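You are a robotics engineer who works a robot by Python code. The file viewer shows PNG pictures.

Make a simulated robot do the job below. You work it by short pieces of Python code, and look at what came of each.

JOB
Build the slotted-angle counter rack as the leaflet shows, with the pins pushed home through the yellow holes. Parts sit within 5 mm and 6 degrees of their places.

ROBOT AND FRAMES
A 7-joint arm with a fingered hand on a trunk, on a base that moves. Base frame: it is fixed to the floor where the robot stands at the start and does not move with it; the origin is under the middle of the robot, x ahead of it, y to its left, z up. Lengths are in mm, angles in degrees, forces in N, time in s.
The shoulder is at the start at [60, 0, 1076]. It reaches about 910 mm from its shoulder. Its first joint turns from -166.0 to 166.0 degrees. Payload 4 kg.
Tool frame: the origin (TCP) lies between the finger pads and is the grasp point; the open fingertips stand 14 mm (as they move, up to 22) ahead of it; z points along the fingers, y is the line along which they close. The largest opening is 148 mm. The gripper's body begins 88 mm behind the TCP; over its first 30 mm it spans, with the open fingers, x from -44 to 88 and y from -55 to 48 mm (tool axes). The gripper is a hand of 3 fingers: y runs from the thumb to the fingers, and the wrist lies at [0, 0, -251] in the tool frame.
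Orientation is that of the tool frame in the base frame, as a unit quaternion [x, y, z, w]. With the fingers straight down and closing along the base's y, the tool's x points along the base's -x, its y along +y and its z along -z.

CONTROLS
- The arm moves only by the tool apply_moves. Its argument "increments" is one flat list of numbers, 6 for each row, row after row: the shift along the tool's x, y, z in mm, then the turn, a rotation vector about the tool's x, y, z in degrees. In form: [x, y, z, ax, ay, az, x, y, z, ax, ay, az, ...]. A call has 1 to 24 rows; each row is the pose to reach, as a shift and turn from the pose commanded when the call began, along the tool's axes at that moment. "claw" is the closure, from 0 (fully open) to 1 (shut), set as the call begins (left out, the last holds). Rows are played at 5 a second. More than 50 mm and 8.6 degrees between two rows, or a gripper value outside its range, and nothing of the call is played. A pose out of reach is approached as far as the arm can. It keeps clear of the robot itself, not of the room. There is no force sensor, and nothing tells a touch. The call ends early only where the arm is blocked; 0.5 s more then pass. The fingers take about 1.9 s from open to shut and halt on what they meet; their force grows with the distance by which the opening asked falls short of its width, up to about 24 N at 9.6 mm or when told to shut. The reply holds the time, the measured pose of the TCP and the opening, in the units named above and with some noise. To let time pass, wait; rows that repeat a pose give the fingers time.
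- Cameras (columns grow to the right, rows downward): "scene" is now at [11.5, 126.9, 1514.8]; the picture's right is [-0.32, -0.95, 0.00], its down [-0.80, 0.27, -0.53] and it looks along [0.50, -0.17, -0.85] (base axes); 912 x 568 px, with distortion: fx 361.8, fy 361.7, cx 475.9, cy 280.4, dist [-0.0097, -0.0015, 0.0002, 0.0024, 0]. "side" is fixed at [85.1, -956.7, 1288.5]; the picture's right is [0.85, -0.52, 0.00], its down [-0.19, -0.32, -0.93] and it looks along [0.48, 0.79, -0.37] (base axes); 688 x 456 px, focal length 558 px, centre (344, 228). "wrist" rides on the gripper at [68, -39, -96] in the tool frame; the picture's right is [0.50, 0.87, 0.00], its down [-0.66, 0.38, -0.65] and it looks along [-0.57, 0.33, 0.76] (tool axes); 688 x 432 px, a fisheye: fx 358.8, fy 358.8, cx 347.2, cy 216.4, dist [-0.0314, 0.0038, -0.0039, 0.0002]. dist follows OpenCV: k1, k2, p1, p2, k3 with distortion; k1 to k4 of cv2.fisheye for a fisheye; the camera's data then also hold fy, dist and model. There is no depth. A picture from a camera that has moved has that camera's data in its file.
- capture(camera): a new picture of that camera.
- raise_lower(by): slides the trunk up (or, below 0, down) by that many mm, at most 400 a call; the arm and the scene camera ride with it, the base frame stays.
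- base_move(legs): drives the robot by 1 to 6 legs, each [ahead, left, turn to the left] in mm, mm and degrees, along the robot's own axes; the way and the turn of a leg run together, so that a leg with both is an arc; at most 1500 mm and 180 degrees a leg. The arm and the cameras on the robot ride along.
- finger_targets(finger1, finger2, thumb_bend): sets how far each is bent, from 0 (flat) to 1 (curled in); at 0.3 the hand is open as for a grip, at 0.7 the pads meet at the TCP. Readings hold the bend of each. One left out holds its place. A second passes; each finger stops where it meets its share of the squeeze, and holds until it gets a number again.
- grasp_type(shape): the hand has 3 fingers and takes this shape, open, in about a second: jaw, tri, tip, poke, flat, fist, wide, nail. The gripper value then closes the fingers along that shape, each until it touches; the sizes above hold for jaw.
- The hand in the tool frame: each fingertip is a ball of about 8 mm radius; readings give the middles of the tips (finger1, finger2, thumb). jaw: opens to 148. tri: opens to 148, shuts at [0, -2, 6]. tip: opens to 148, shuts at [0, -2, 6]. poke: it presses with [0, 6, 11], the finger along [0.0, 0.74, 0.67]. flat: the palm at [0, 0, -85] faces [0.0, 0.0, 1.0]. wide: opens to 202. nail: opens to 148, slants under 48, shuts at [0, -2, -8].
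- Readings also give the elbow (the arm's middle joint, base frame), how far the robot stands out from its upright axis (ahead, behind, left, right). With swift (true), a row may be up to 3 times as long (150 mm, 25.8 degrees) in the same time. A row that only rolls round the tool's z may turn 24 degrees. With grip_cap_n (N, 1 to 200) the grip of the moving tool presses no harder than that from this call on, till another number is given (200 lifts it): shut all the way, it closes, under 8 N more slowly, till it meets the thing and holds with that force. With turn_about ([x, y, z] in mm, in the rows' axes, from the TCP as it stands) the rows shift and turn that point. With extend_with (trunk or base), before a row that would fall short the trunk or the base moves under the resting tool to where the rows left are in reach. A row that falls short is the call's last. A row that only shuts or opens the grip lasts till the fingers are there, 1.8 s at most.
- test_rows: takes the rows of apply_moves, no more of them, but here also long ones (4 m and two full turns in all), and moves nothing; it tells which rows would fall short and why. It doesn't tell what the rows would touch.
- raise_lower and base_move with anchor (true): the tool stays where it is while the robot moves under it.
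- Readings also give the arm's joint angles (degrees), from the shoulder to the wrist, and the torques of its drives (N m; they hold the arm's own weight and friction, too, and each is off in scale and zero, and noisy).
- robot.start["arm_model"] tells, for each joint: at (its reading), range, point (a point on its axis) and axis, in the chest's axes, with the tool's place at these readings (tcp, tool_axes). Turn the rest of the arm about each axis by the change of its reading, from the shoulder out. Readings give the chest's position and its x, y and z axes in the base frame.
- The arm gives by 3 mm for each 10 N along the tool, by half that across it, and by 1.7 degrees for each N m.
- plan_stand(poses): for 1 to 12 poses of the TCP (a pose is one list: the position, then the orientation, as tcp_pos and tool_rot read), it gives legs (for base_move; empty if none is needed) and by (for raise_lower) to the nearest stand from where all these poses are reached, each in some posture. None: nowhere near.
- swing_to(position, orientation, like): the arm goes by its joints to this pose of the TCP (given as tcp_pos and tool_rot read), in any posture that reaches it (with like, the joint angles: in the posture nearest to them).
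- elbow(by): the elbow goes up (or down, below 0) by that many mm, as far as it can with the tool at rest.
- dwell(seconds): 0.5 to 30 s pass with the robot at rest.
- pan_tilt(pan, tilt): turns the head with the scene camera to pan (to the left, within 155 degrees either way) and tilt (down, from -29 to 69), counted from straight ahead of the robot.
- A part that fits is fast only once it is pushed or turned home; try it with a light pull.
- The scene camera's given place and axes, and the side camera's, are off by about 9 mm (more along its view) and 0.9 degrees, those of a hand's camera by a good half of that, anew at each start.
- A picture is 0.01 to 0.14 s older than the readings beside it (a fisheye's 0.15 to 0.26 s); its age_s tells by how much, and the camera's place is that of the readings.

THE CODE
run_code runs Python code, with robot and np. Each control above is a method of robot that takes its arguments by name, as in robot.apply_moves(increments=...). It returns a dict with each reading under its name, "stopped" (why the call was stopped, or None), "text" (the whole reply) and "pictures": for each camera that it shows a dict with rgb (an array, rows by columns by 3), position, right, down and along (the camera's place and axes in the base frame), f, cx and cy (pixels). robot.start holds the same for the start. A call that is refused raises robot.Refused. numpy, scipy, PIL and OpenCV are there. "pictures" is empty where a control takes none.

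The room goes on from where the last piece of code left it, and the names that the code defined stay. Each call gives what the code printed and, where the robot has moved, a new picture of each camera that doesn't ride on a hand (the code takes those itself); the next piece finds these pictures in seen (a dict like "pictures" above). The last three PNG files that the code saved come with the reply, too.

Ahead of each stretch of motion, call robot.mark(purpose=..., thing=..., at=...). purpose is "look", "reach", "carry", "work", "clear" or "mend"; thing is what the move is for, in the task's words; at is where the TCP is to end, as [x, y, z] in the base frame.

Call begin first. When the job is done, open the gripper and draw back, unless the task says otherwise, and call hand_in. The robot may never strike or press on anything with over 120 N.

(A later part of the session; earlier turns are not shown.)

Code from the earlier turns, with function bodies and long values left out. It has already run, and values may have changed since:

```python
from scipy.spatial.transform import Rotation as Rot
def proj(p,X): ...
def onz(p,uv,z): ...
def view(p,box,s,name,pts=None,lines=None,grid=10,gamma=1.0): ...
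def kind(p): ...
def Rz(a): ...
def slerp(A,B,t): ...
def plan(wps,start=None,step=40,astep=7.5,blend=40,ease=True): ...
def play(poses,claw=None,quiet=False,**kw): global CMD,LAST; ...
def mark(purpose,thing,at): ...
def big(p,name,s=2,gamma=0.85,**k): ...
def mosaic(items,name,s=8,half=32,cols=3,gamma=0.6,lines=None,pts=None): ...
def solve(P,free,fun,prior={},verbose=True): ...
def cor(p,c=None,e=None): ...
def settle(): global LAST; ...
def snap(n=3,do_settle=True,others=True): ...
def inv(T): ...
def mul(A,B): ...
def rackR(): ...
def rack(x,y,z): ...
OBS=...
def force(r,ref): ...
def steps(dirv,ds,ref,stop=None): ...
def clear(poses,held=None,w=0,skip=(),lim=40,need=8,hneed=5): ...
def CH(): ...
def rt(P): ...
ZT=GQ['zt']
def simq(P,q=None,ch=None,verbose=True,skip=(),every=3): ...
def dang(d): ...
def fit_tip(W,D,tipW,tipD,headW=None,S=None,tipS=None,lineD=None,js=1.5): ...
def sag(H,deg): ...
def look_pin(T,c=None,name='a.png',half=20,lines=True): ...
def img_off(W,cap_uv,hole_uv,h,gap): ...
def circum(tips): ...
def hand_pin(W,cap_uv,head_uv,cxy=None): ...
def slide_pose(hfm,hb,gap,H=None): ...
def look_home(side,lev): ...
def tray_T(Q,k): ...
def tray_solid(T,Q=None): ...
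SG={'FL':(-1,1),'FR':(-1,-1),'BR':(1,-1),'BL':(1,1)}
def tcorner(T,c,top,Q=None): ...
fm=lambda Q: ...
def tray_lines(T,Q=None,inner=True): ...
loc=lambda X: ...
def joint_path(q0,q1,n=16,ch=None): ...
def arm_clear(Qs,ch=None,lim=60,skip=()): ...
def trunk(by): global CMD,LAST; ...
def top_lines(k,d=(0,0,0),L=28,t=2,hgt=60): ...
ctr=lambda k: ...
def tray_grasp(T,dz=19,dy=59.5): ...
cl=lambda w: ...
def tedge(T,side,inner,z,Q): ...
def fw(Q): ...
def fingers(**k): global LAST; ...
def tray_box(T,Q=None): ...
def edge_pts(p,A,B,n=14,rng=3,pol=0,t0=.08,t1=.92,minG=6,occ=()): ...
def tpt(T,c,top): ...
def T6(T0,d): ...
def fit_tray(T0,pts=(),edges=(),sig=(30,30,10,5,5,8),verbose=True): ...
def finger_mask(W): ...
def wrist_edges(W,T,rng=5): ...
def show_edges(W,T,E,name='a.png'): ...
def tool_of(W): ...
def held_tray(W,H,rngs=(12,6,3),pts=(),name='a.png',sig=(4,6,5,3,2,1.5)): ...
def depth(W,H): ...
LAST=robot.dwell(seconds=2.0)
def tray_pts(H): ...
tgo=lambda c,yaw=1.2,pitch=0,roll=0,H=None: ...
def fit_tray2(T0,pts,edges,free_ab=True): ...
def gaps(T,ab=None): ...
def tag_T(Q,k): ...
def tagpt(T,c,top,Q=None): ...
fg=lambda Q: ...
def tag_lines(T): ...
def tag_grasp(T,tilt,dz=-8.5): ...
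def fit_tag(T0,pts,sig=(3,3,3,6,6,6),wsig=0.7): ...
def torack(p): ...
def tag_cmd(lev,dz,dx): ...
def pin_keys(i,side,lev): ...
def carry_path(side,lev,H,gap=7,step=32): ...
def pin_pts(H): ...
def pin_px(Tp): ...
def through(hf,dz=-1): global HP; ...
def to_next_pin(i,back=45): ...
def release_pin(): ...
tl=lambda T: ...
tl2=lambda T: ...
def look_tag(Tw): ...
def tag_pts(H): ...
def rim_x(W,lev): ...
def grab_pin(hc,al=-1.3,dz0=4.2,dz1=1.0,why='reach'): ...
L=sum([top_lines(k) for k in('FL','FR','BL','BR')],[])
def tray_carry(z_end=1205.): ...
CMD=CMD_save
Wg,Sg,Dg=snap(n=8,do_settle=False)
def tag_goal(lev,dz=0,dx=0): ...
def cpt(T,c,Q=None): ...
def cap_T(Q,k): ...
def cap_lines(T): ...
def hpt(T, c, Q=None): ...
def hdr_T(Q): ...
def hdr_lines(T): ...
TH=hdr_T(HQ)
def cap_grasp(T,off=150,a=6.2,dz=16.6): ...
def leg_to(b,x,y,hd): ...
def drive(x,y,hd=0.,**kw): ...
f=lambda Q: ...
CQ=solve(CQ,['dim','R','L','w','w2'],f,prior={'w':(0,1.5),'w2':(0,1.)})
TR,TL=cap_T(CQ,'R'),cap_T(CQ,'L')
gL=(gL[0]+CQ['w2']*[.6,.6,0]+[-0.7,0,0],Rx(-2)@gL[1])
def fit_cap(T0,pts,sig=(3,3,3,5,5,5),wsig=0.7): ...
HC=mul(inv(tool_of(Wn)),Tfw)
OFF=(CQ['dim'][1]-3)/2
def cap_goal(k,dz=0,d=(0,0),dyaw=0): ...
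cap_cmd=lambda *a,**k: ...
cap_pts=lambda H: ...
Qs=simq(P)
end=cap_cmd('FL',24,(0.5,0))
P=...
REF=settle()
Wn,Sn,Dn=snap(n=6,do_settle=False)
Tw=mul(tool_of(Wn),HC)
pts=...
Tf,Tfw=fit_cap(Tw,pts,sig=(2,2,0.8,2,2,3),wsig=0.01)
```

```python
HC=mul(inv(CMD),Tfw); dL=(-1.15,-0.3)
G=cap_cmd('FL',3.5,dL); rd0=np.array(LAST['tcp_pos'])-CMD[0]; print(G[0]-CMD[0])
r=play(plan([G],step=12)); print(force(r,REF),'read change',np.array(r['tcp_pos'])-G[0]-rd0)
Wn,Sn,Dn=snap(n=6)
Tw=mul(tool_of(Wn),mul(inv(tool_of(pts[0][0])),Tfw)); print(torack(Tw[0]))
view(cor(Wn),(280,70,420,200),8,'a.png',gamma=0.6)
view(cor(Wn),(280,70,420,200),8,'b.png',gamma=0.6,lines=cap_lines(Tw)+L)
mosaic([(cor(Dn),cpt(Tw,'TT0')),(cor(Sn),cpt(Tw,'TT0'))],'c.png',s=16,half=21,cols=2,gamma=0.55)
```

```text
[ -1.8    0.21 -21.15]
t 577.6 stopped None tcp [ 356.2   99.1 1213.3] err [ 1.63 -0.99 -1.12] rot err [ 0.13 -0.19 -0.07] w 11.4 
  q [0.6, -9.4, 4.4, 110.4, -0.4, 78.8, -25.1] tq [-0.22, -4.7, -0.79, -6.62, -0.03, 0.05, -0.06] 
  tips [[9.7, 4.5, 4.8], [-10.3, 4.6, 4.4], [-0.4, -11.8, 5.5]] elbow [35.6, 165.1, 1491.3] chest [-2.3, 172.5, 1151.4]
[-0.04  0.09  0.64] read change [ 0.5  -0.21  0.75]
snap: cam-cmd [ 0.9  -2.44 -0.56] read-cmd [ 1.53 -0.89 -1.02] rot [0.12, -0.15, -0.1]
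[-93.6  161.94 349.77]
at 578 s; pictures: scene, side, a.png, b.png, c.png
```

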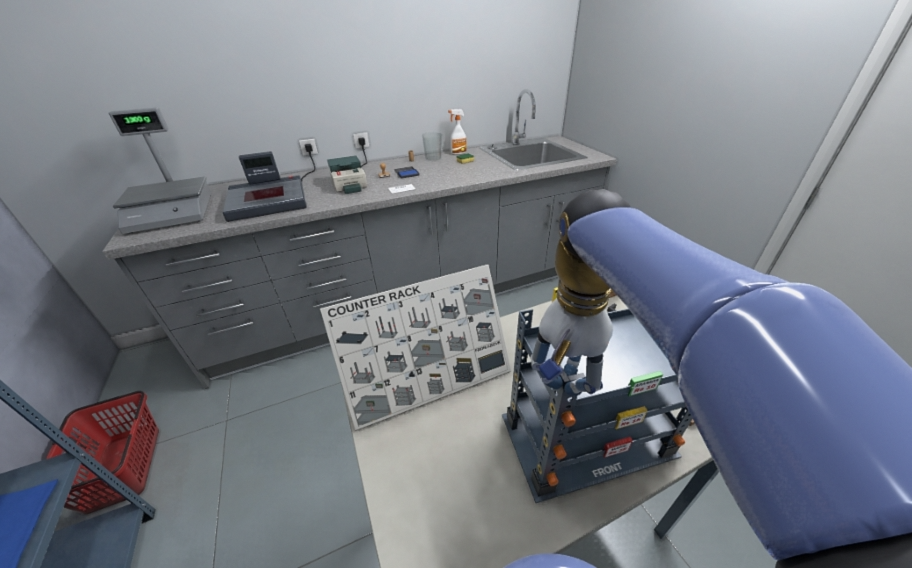

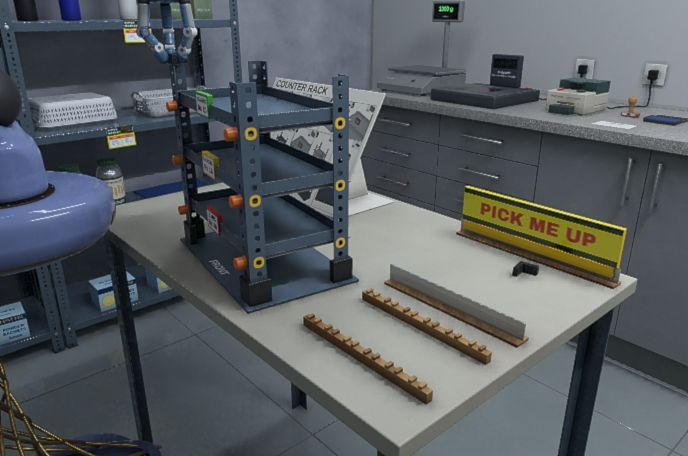

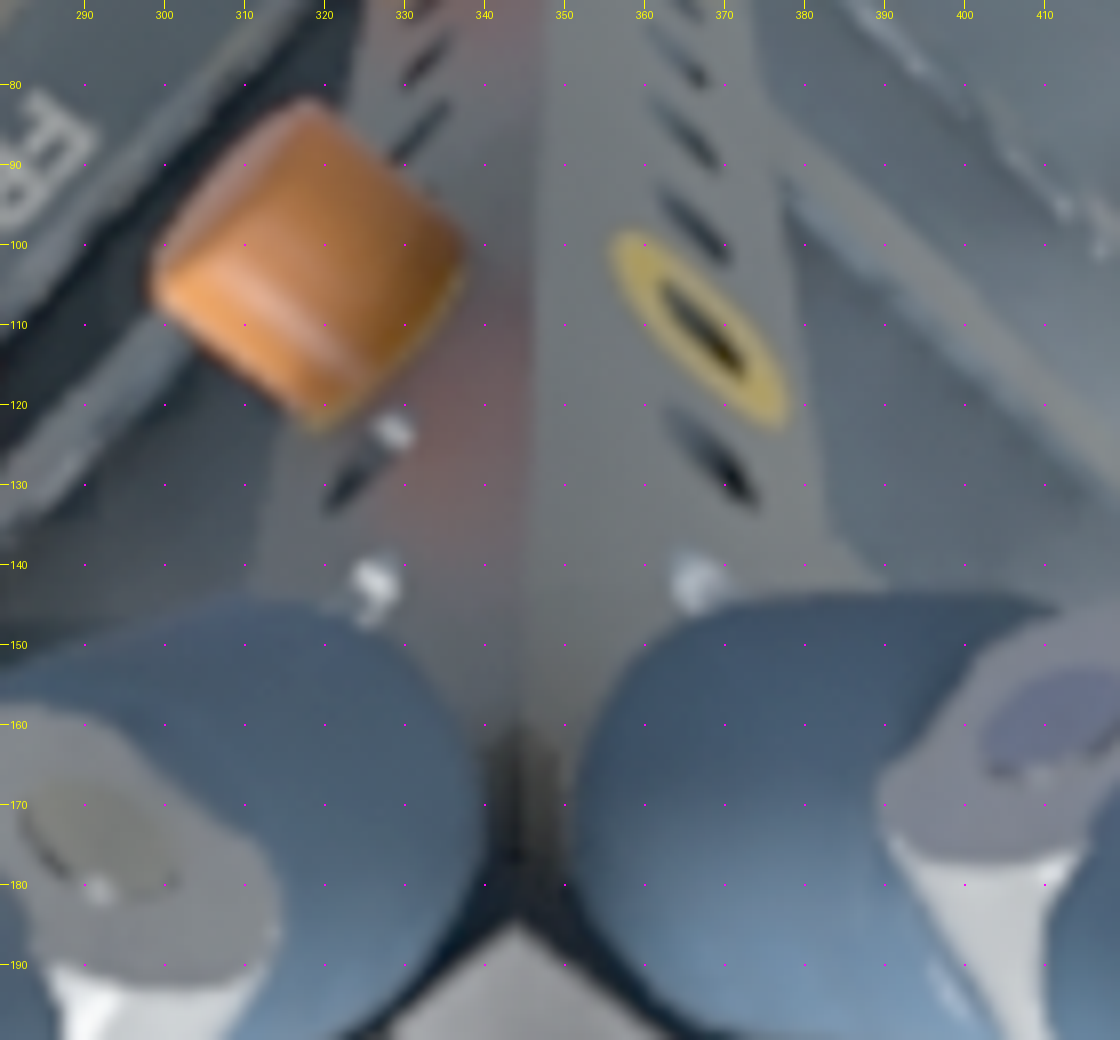

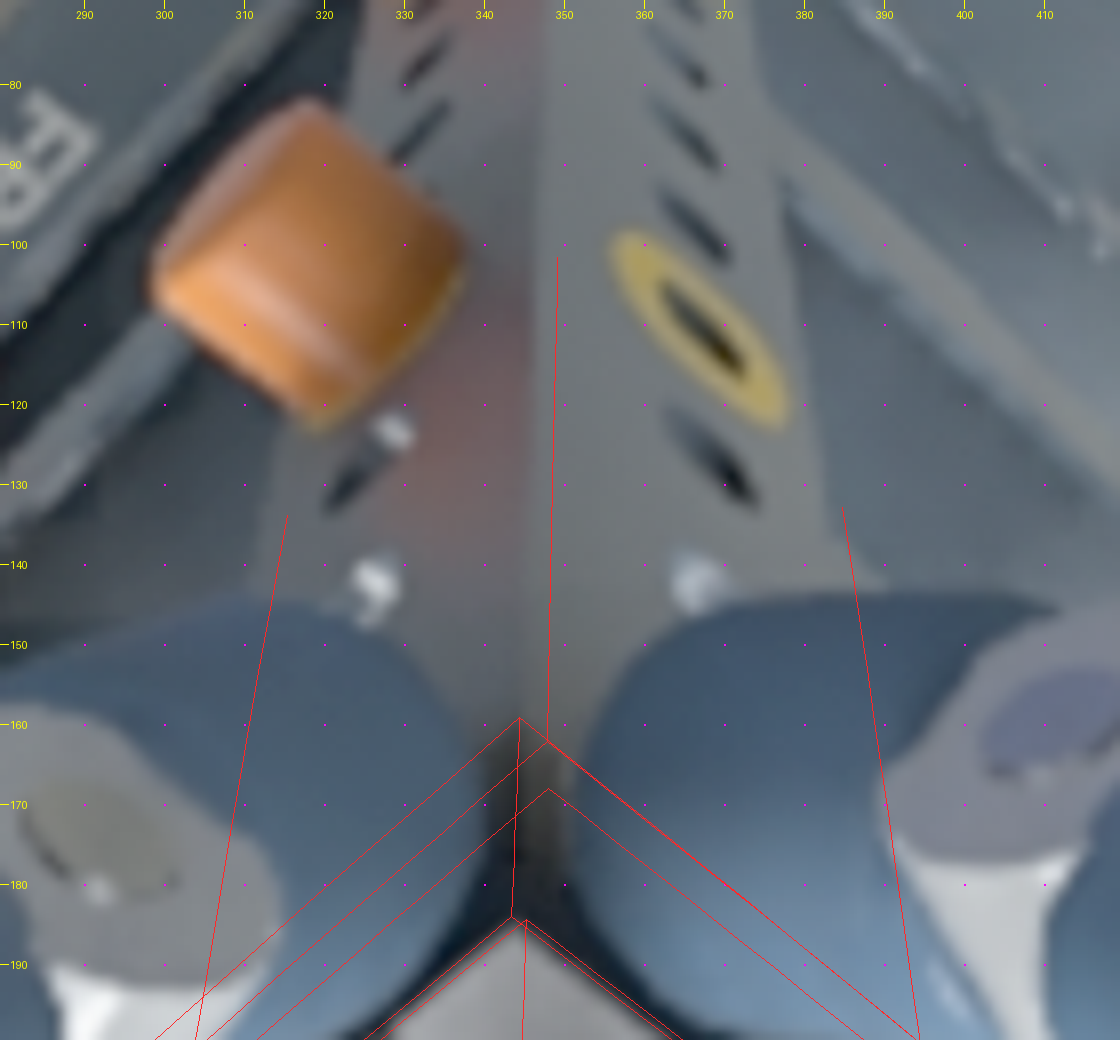

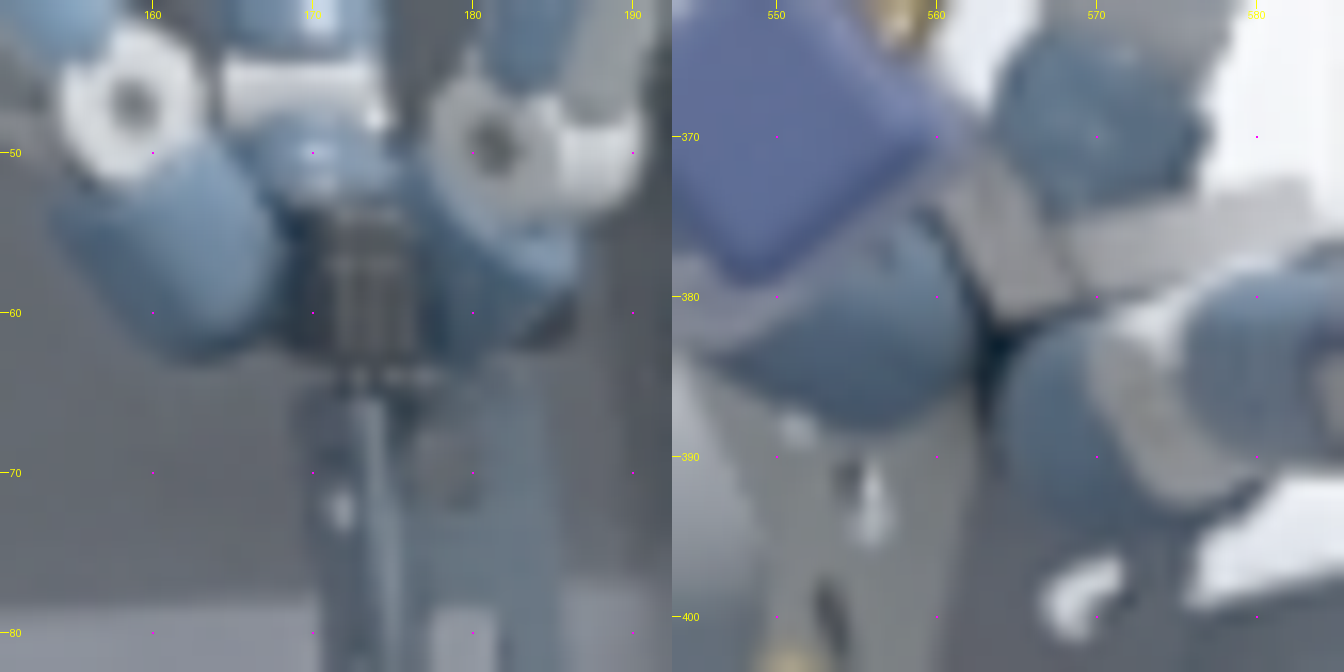

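```python
mark('work','left cap',cap_cmd('FL',-13,dL)[0])
p_h=CMD[0].copy(); z_h=LAST['tcp_pos'][2]
F=steps([0,0,-1],[3.5,6,10,14,17,19],REF,stop=5)
print(LAST['fingertips'])
Wn,Sn,Dn=snap(n=4,do_settle=False)
view(cor(Wn),(260,70,440,260),5,'a.png',gamma=0.6)
mosaic([(cor(Dn),rack(-85,150,346)),(cor(Sn),rack(-85,150,346))],'c.png',s=16,half=21,cols=2,gamma=0.55,lines=L)
```

```text
cmd 3.5 moved 4.4 F [-0.04  0.01 -0.02] t 578.6
cmd 6.0 moved 6.3 F [-0.07  0.16  1.47] t 579.1
cmd 10.0 moved 11.2 F [0.07 0.1  0.15] t 579.6
cmd 14.0 moved 15.2 F [0.03 0.48 0.71] t 580.1
cmd 17.0 moved 17.8 F [-0.09  0.41  3.67] t 580.6
cmd 19.0 moved 18.0 F [0.   0.46 6.65] t 581.0
[[9.7, 4.5, 4.8], [-10.3, 4.6, 4.4], [-0.4, -11.8, 5.5]]
snap: cam-cmd [ 0.04 -1.28  1.81] read-cmd [ 0.83 -0.49  0.98] rot [0.24, -0.15, -0.15]
at 581 s; pictures: scene, side, a.png, c.png
```

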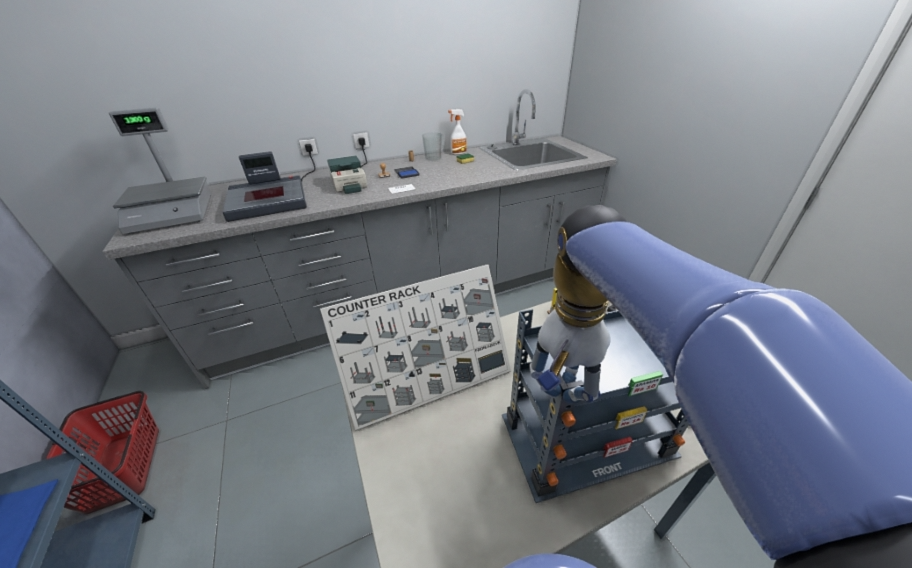

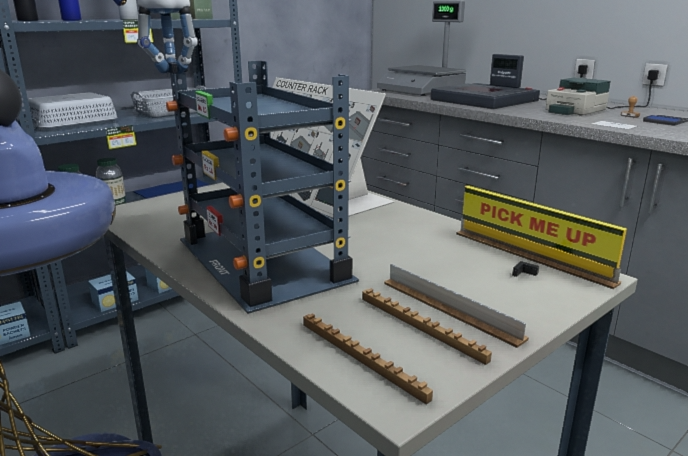

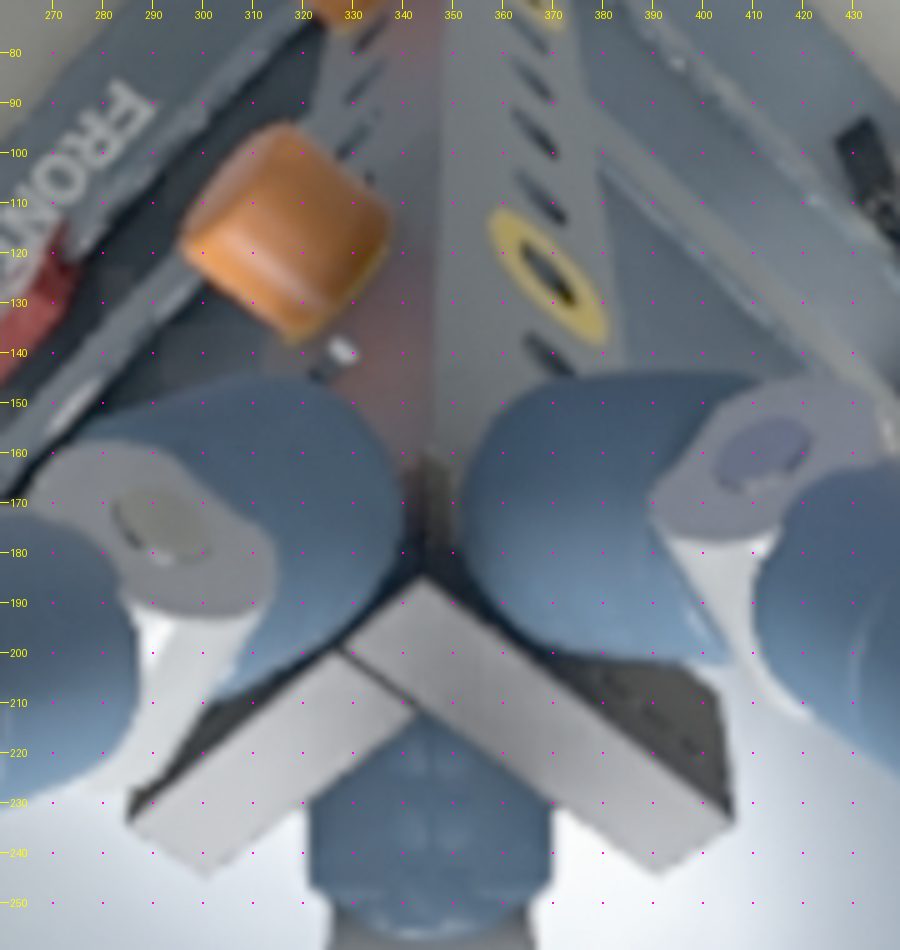

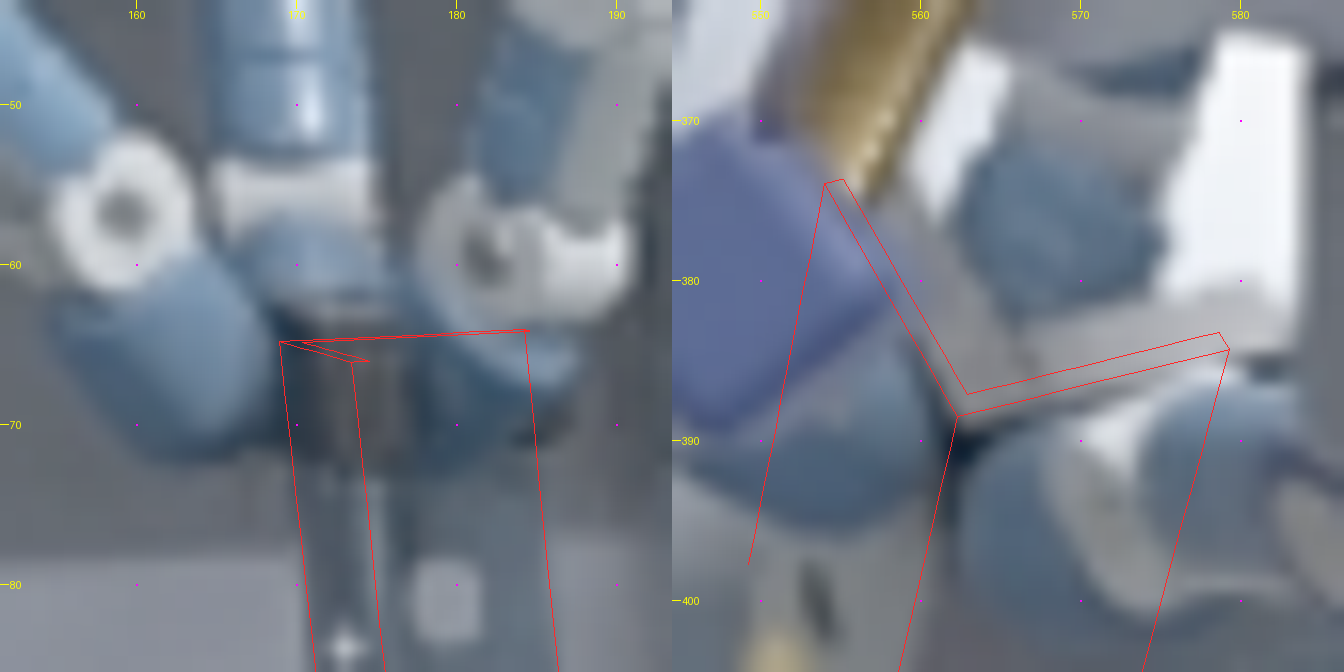

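```python
R_=CMD[1]
for d in (22,):
    r=play([(p_h-[0,0,d],R_)],quiet=True); print(d,'z',r['tcp_pos'][2],force(r,REF))
for d in (15.0,):
    r=play([(p_h-[0,0,d],R_)],quiet=True); print(d,'z',r['tcp_pos'][2],force(r,REF))
r=play([(p_h-[0,0,13.0],R_)],quiet=True); print(13,'z',r['tcp_pos'][2],force(r,REF))
```

```text
22 z 1196.3 [-0.2   0.06 11.83]
15.0 z 1199.8 [-0.03  0.16  1.49]
13 z 1201.2 [-0.06  0.43 -0.16]
at 583 s; pictures: scene, side
```

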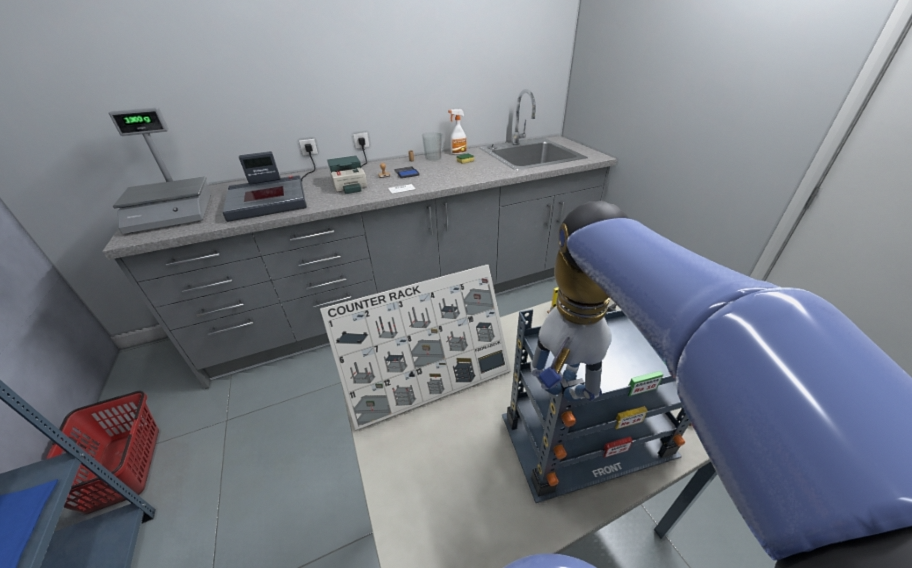

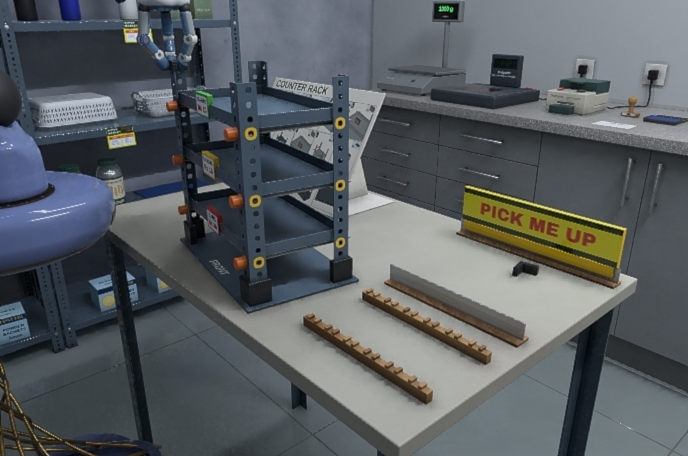

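```python
r=play([(p_h-[0,0,17],R_),(p_h-[0,0,20],R_)],quiet=True); print('z',r['tcp_pos'][2],force(r,REF))
G=(p_h-[0,0,18.5],R_)
endp=(G[0]+[-8,0,75],R_)
mark('clear','left cap',endp[0])
r=play([G],quiet=True,claw=cl(36)); r=play([G,G],quiet=True); print(r['gripper_width'],r['fingertips']); assert r['gripper_width']>28
r=play(plan([(G[0]+[0,0,35],R_,10),endp],step=28))
Wc,Sc,Dc=snap(n=5,do_settle=False)
TcL=cap_goal('FL',-11.5,(-0.6,0))
mosaic([(cor(Wc),cpt(TcL,'TTH')),(cor(Dc),cpt(TcL,'TTH')),(cor(Sc),cpt(TcL,'TTH'))],'b.png',s=6,half=40,lines=cap_lines(TcL),gamma=0.6)
big(cor(Wc),'a.png',s=2)
```

```text
z 1196.2 [-0.17  0.38  8.93]
37.3 [[22.3, 12.9, 6.4], [-22.5, 12.9, 4.7], [0.5, -26.4, 5.6]]
t 586.2 stopped None tcp [ 347.7   99.4 1270.1] err [ 1.13 -0.69 -0.82] rot err [ 0.13 -0.19 -0.07] w 37.4 
  q [0.6, -10.9, 3.9, 101.9, -0.4, 88.7, -25.8] tq [-0.27, -3.63, -0.63, -6.76, -0.07, 0.08, -0.01] 
  tips [[22.3, 12.9, 6.4], [-22.5, 12.9, 4.7], [0.5, -26.4, 5.6]] elbow [32.0, 166.6, 1489.9] chest [-2.3, 172.6, 1151.4]
snap: cam-cmd [-0.53 -2.26 -1.39] read-cmd [ 1.13 -0.69 -0.82] rot [0.27, -0.17, -0.06]
at 586 s; pictures: scene, side, b.png, a.png
```

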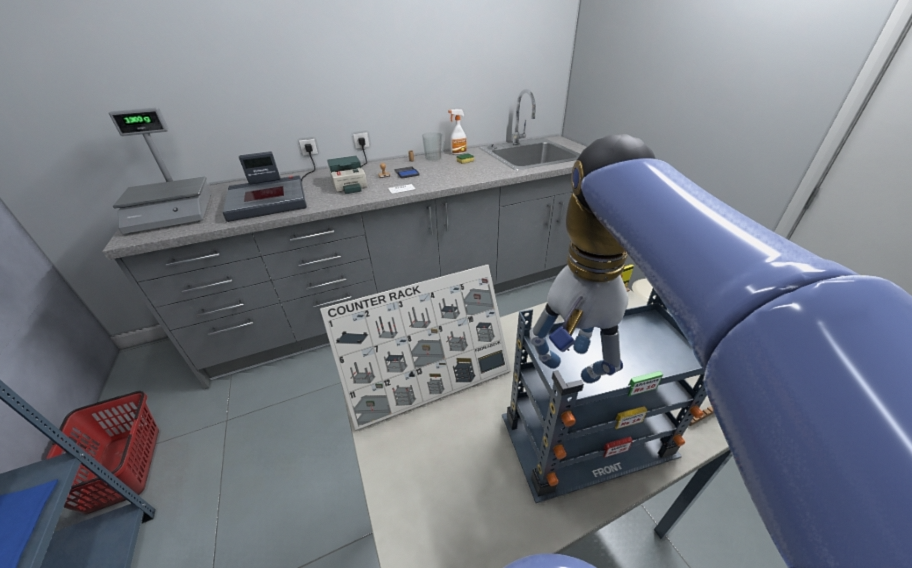

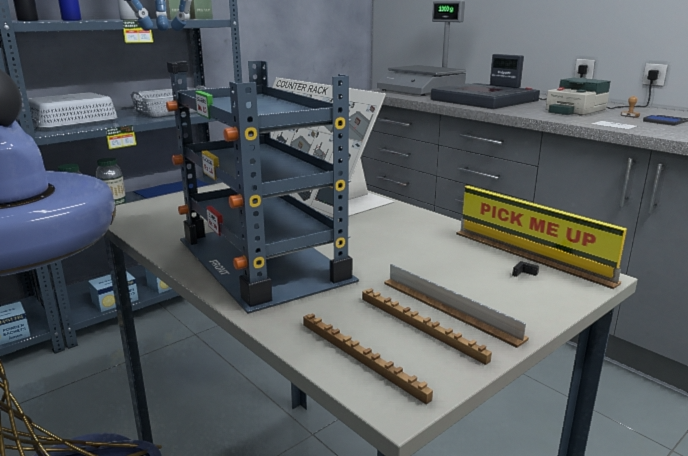

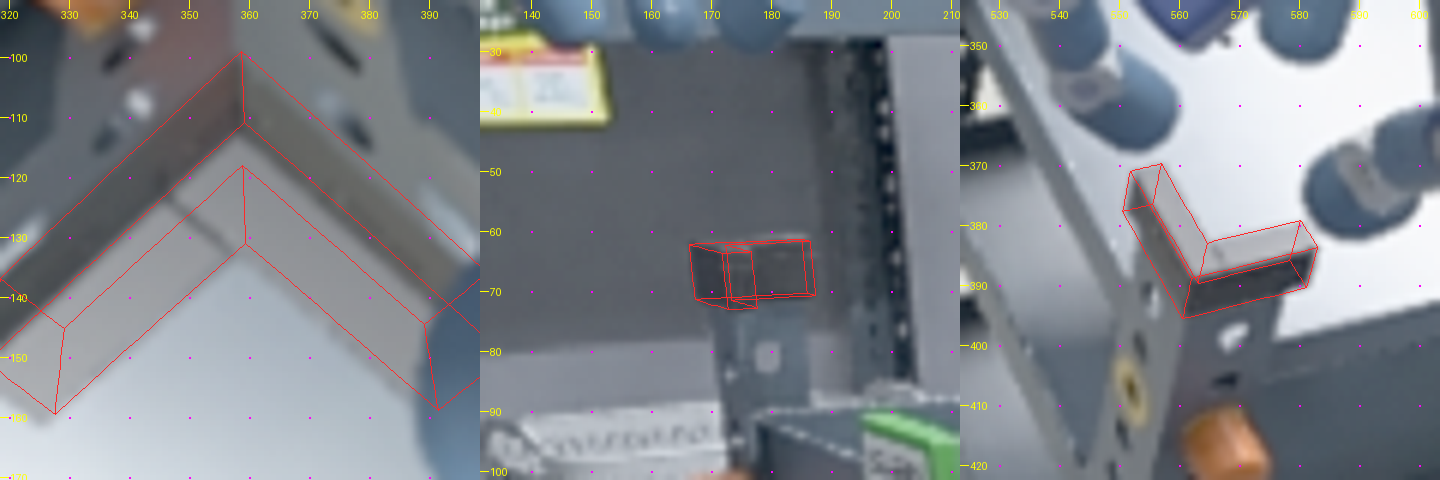

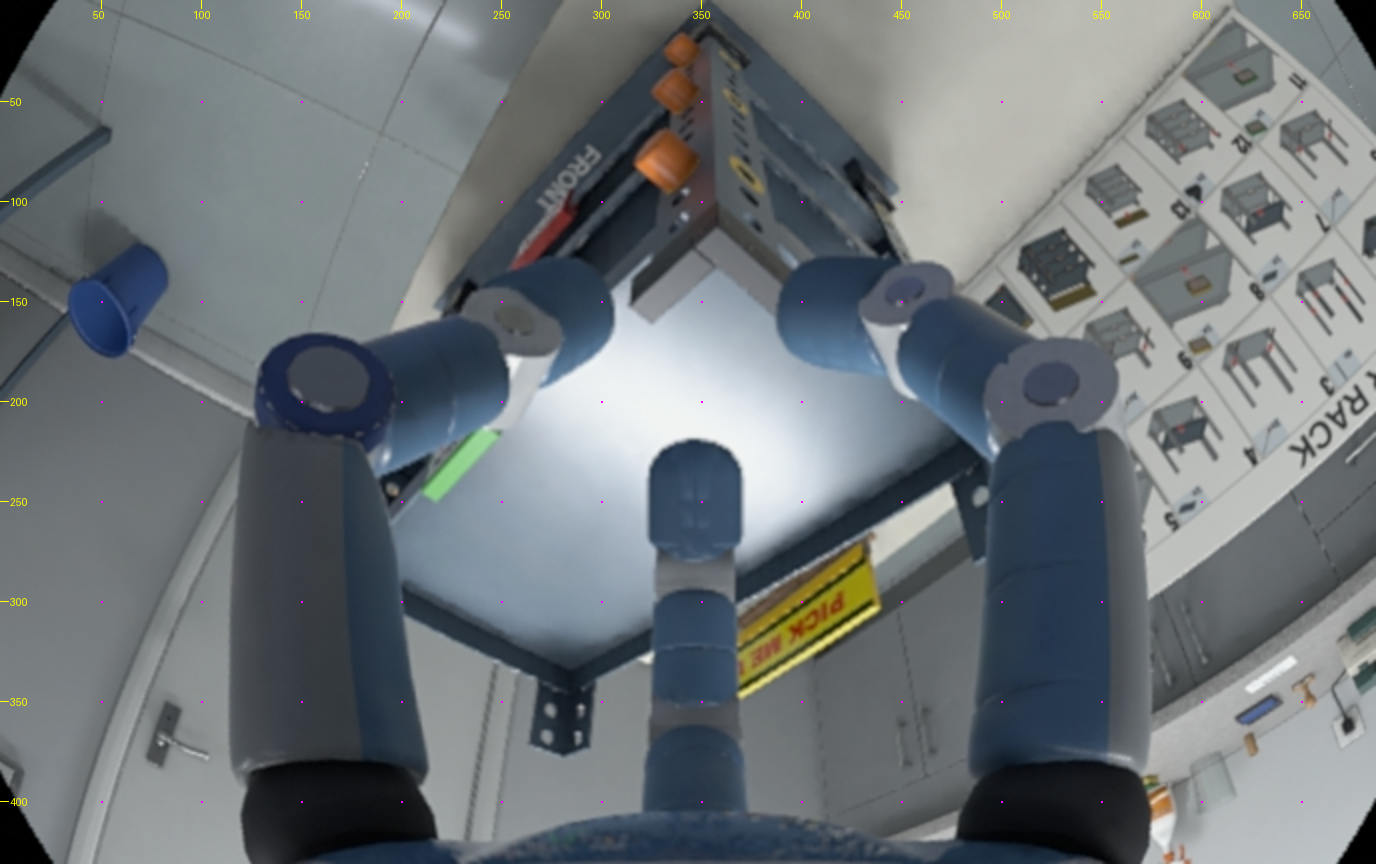

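```python
def rings(b,specs):
    o=[]
    for cx,r_,z in specs:
        c=np.array([b[0],b[1],z])+Rz(b[2])@[cx,0,0]; A=[c+r_*np.array([np.cos(t),np.sin(t),0]) for t in np.linspace(0,2*np.pi,37)]; o+=list(zip(A,A[1:]))
    return o
edge=[(np.array([199.5,403,ZT]),np.array([381,-581,ZT]))]
view(cor(Dc),(0,120,260,456),3.5,'a.png',grid=20,gamma=0.6,lines=rings((-3,170,-14.5),[(0,200,940),(0,200,900),(0,150,850)])+edge)
view(cor(Dg),(0,200,300,456),4,'b.png',grid=20,gamma=0.6,lines=rings((50,-326,-.5),[(0,200,940),(0,200,900),(0,150,850)])+edge)
w=cor(Wc)
for nm,uv in [('bucket',(75,130)),('bucket',(82,140)),('frame foot',(53,67)),('wall',(100,192))]: print(nm,onz(w,uv,0))
print('side cam at',proj(w,[np.array([85,-957,z]) for z in (0,600,1288.)]))
print(LAST['stands out'])
```

```text
bucket [[ -317.56 -1331.55    -0.  ]]
bucket [[ -251.15 -1361.17     0.  ]]
frame foot [[ -599.88 -1068.14     0.  ]]
wall [[  -19.22 -1642.26     0.  ]]
side cam at [[153.41 121.61]
 [ 87.47 203.82]
 [ -1.71 372.78]]
[419.0, 343.0, 329.0, 310.0]
at 586 s; pictures: a.png, b.png
```

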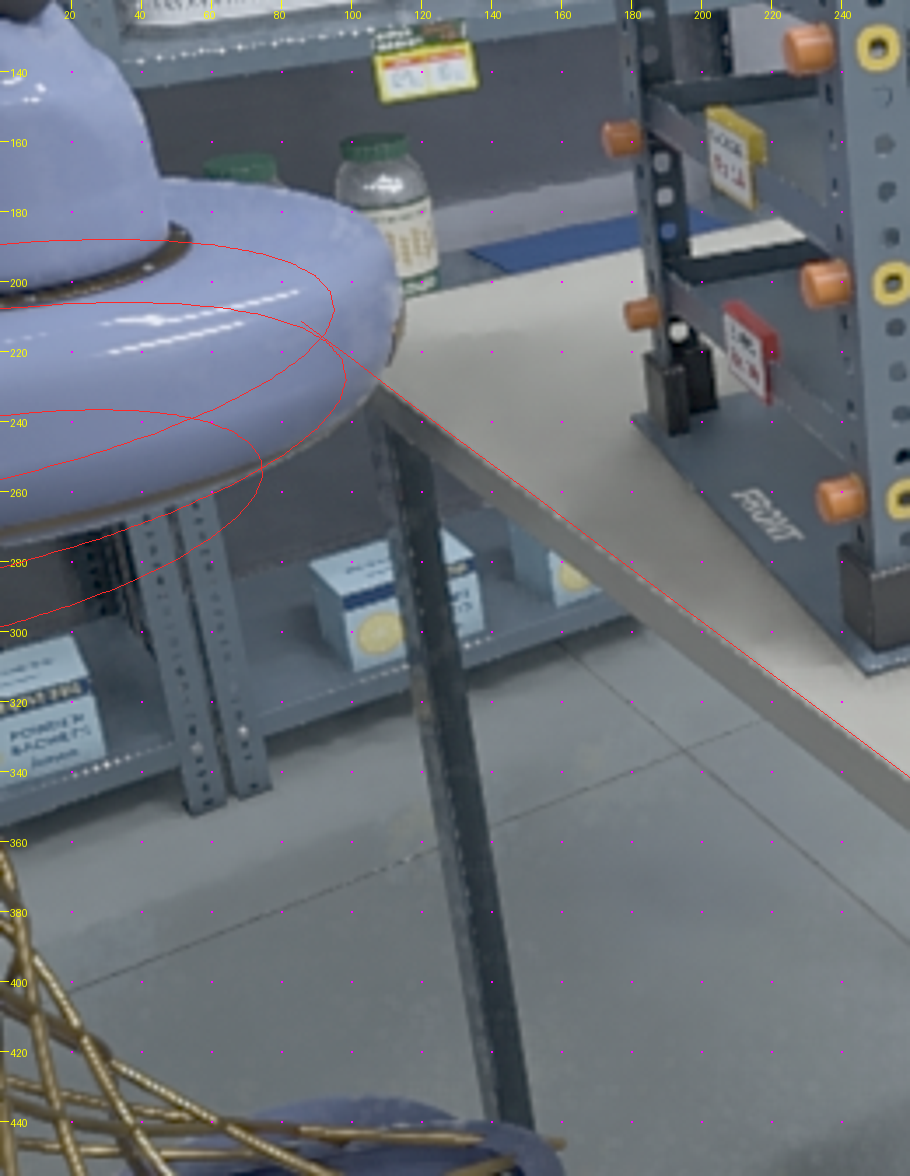

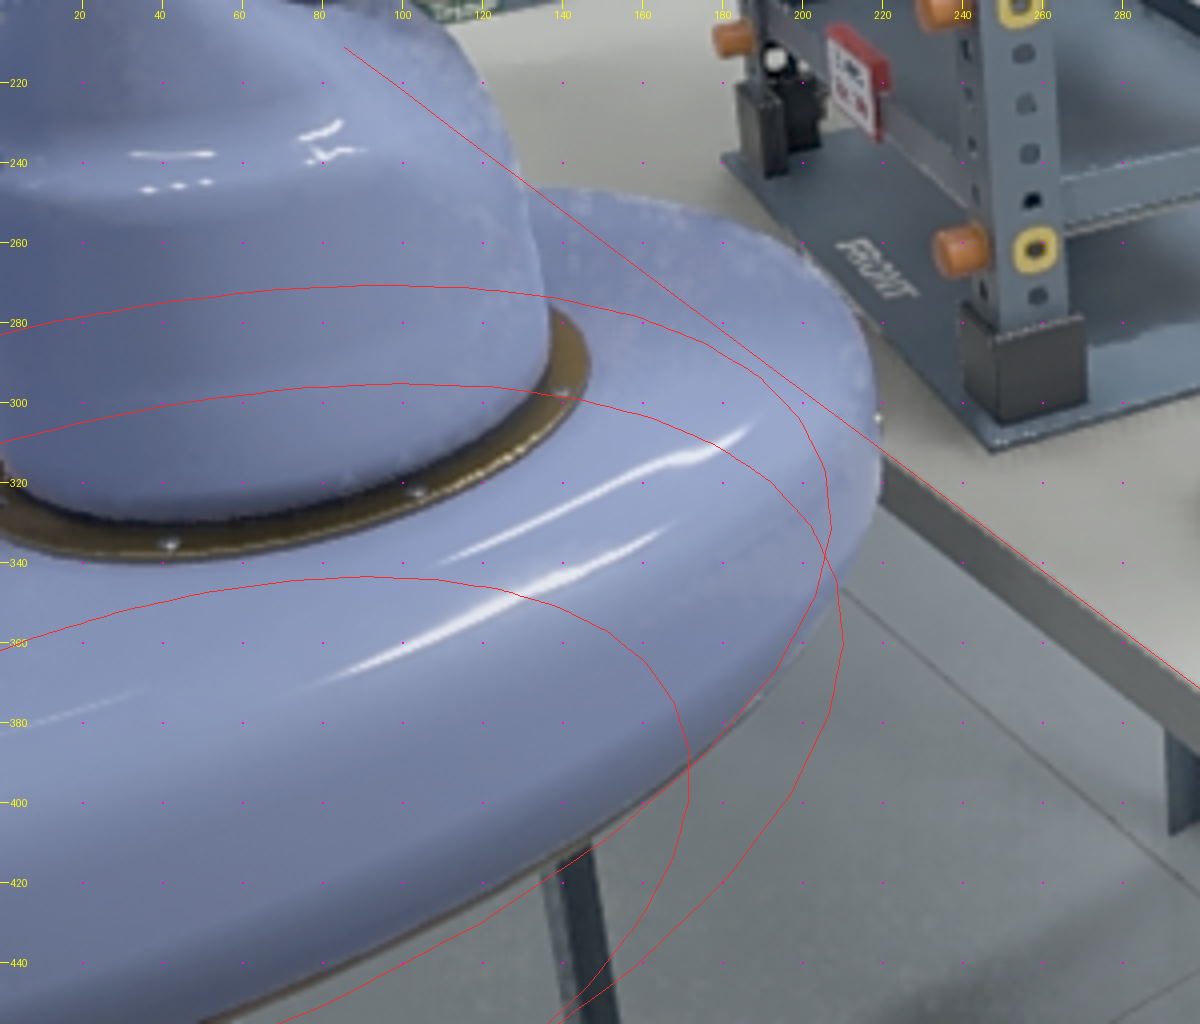

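```python
def upd_body():
    c,R=CH(); OBS['trunk']=(c+R@[30,0,-190],R,np.array([190,200,50.])); OBS['column']=(c+R@[60,0,-36],R,np.array([75,75,120.]))
OBS['capL']=(cpt(TcL,'000')+TcL[1]@[17,17,8],TcL[1],np.array([17.2,17.2,8]))
def lean(G,az,deg,piv=(0,0,5.5)):
    ax=np.array([-np.sin(np.radians(az)),np.cos(np.radians(az)),0]); R=Rot.from_rotvec(ax*np.radians(deg)).as_matrix()@G[1]; pv=G[0]+G[1]@np.array(piv,float); return pv-R@np.array(piv,float),R
gR=lean(cap_grasp(TR,a=5.6,dz=17.3),188,9); print(gR[0],'wrist',gR[0]+gR[1]@[0,0,-251])
mark('reach','right cap',gR[0])
r=drive(97,-345,0.)
print(r['stands out'])
hov=(gR[0]-gR[1][:,2]*30+[-2,0,0],gR[1])
P=plan([(np.array([690,-365,1085.]),slerp(CMD[1],hov[1],.8),90),(hov[0]+[-22,0,45],hov[1],25),hov],step=40,astep=8)
clear(P+[gR],w=27,skip=('table',),need=3); Qs=simq(P+[gR]); arm_clear(Qs); rt(P+[gR])
```

```text
[ 828.93 -342.22  867.38] wrist [ 790.05 -347.68 1115.29]
base [ -3.4 168.  -14.5] -> [96.5, -351.0, -0.1] None tcp [ 455.1 -334.1 1269.3] chest [98.5, -349.0, 1152.1]
[420.0, 344.0, 329.0, 305.0]
17 rows; clearances {('header', 'hand'): (8, 16.0, 8)}
0 [  1  -9   4 102   0  86 -23] err 0.0 elbow [ 141. -346. 1490.]
3 [  3   4   3 100   1  74  -2] err 0.0 elbow [ 216. -350. 1486.]
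6 [ 3 17  1 94  2 64 18] err 0.0 elbow [ 294. -355. 1462.]
9 [ 0 34 -2 83  4 56 37] err 0.0 elbow [ 377. -352. 1411.]
12 [-2 52 -4 66  6 53 49] err 0.0 elbow [ 447. -341. 1330.]
15 [-2 65 -5 52  7 54 51] err 0.0 elbow [ 479. -340. 1260.]
16 [-2 70 -5 48  7 53 52] err 0.0 elbow [ 487. -341. 1234.]
forearm clearance {} max q4 102
arm clearance {}
every row is in reach
at 590 s; pictures: scene, side
```

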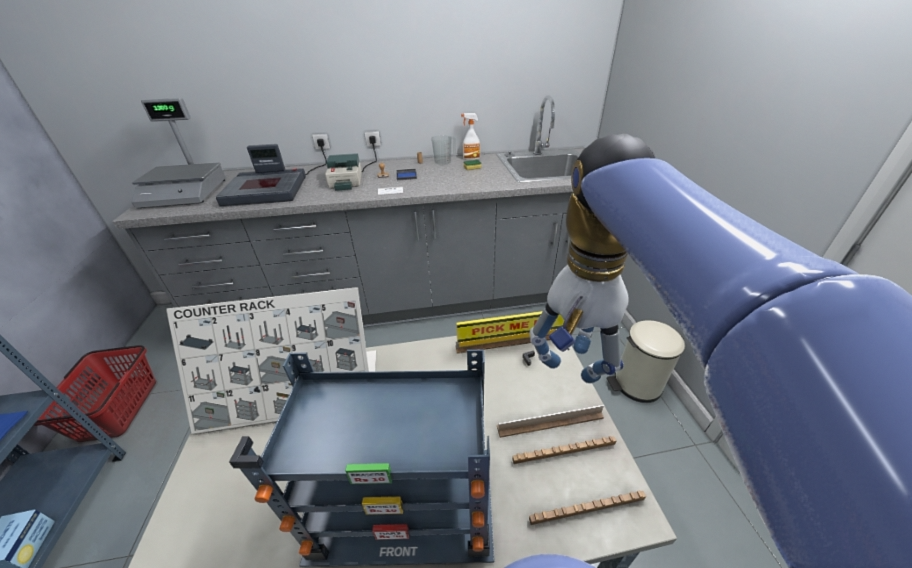

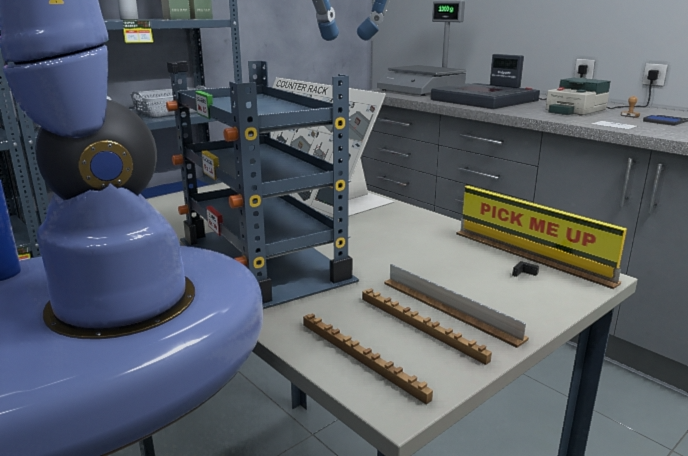

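```python
We,Se,De=snap(n=6,do_settle=False)
r=play(P,claw=cl(28)); REF=settle()
Wn,Sn,Dn=snap(n=5,do_settle=False)
big(cor(Wn),'a.png',s=2,lines=cap_lines(TR)+hdr_lines(TH))
mosaic([(cor(Wn),cpt(TR,'TTH'))],'b.png',s=8,half=65,cols=1,gamma=0.5,lines=cap_lines(TR))
```

```text
snap: cam-cmd [ 0.29 -0.35  0.2 ] read-cmd [0. 0. 0.] rot [0.04, 0.22, -0.06]
t 593.4 stopped None tcp [ 820.9 -342.1  896.4] err [-1.38  0.77 -0.61] rot err [-0.04  0.15  0.26] w 27.1 
  q [-2.7, 65.2, -5.5, 52.3, 7.6, 54.0, 51.0] tq [-0.46, -20.78, -0.83, -6.34, 0.05, -0.2, -0.05] 
  tips [[18.7, 11.2, 6.2], [-18.7, 11.1, 5.2], [-0.1, -22.5, 6.3]] elbow [477.8, -342.0, 1261.3] chest [98.4, -348.9, 1152.1]
snap: cam-cmd [-2.27  0.36 -0.05] read-cmd [-1.18  0.77 -0.61] rot [-0.17, -0.06, 0.18]
at 594 s; pictures: scene, side, a.png, b.png
```

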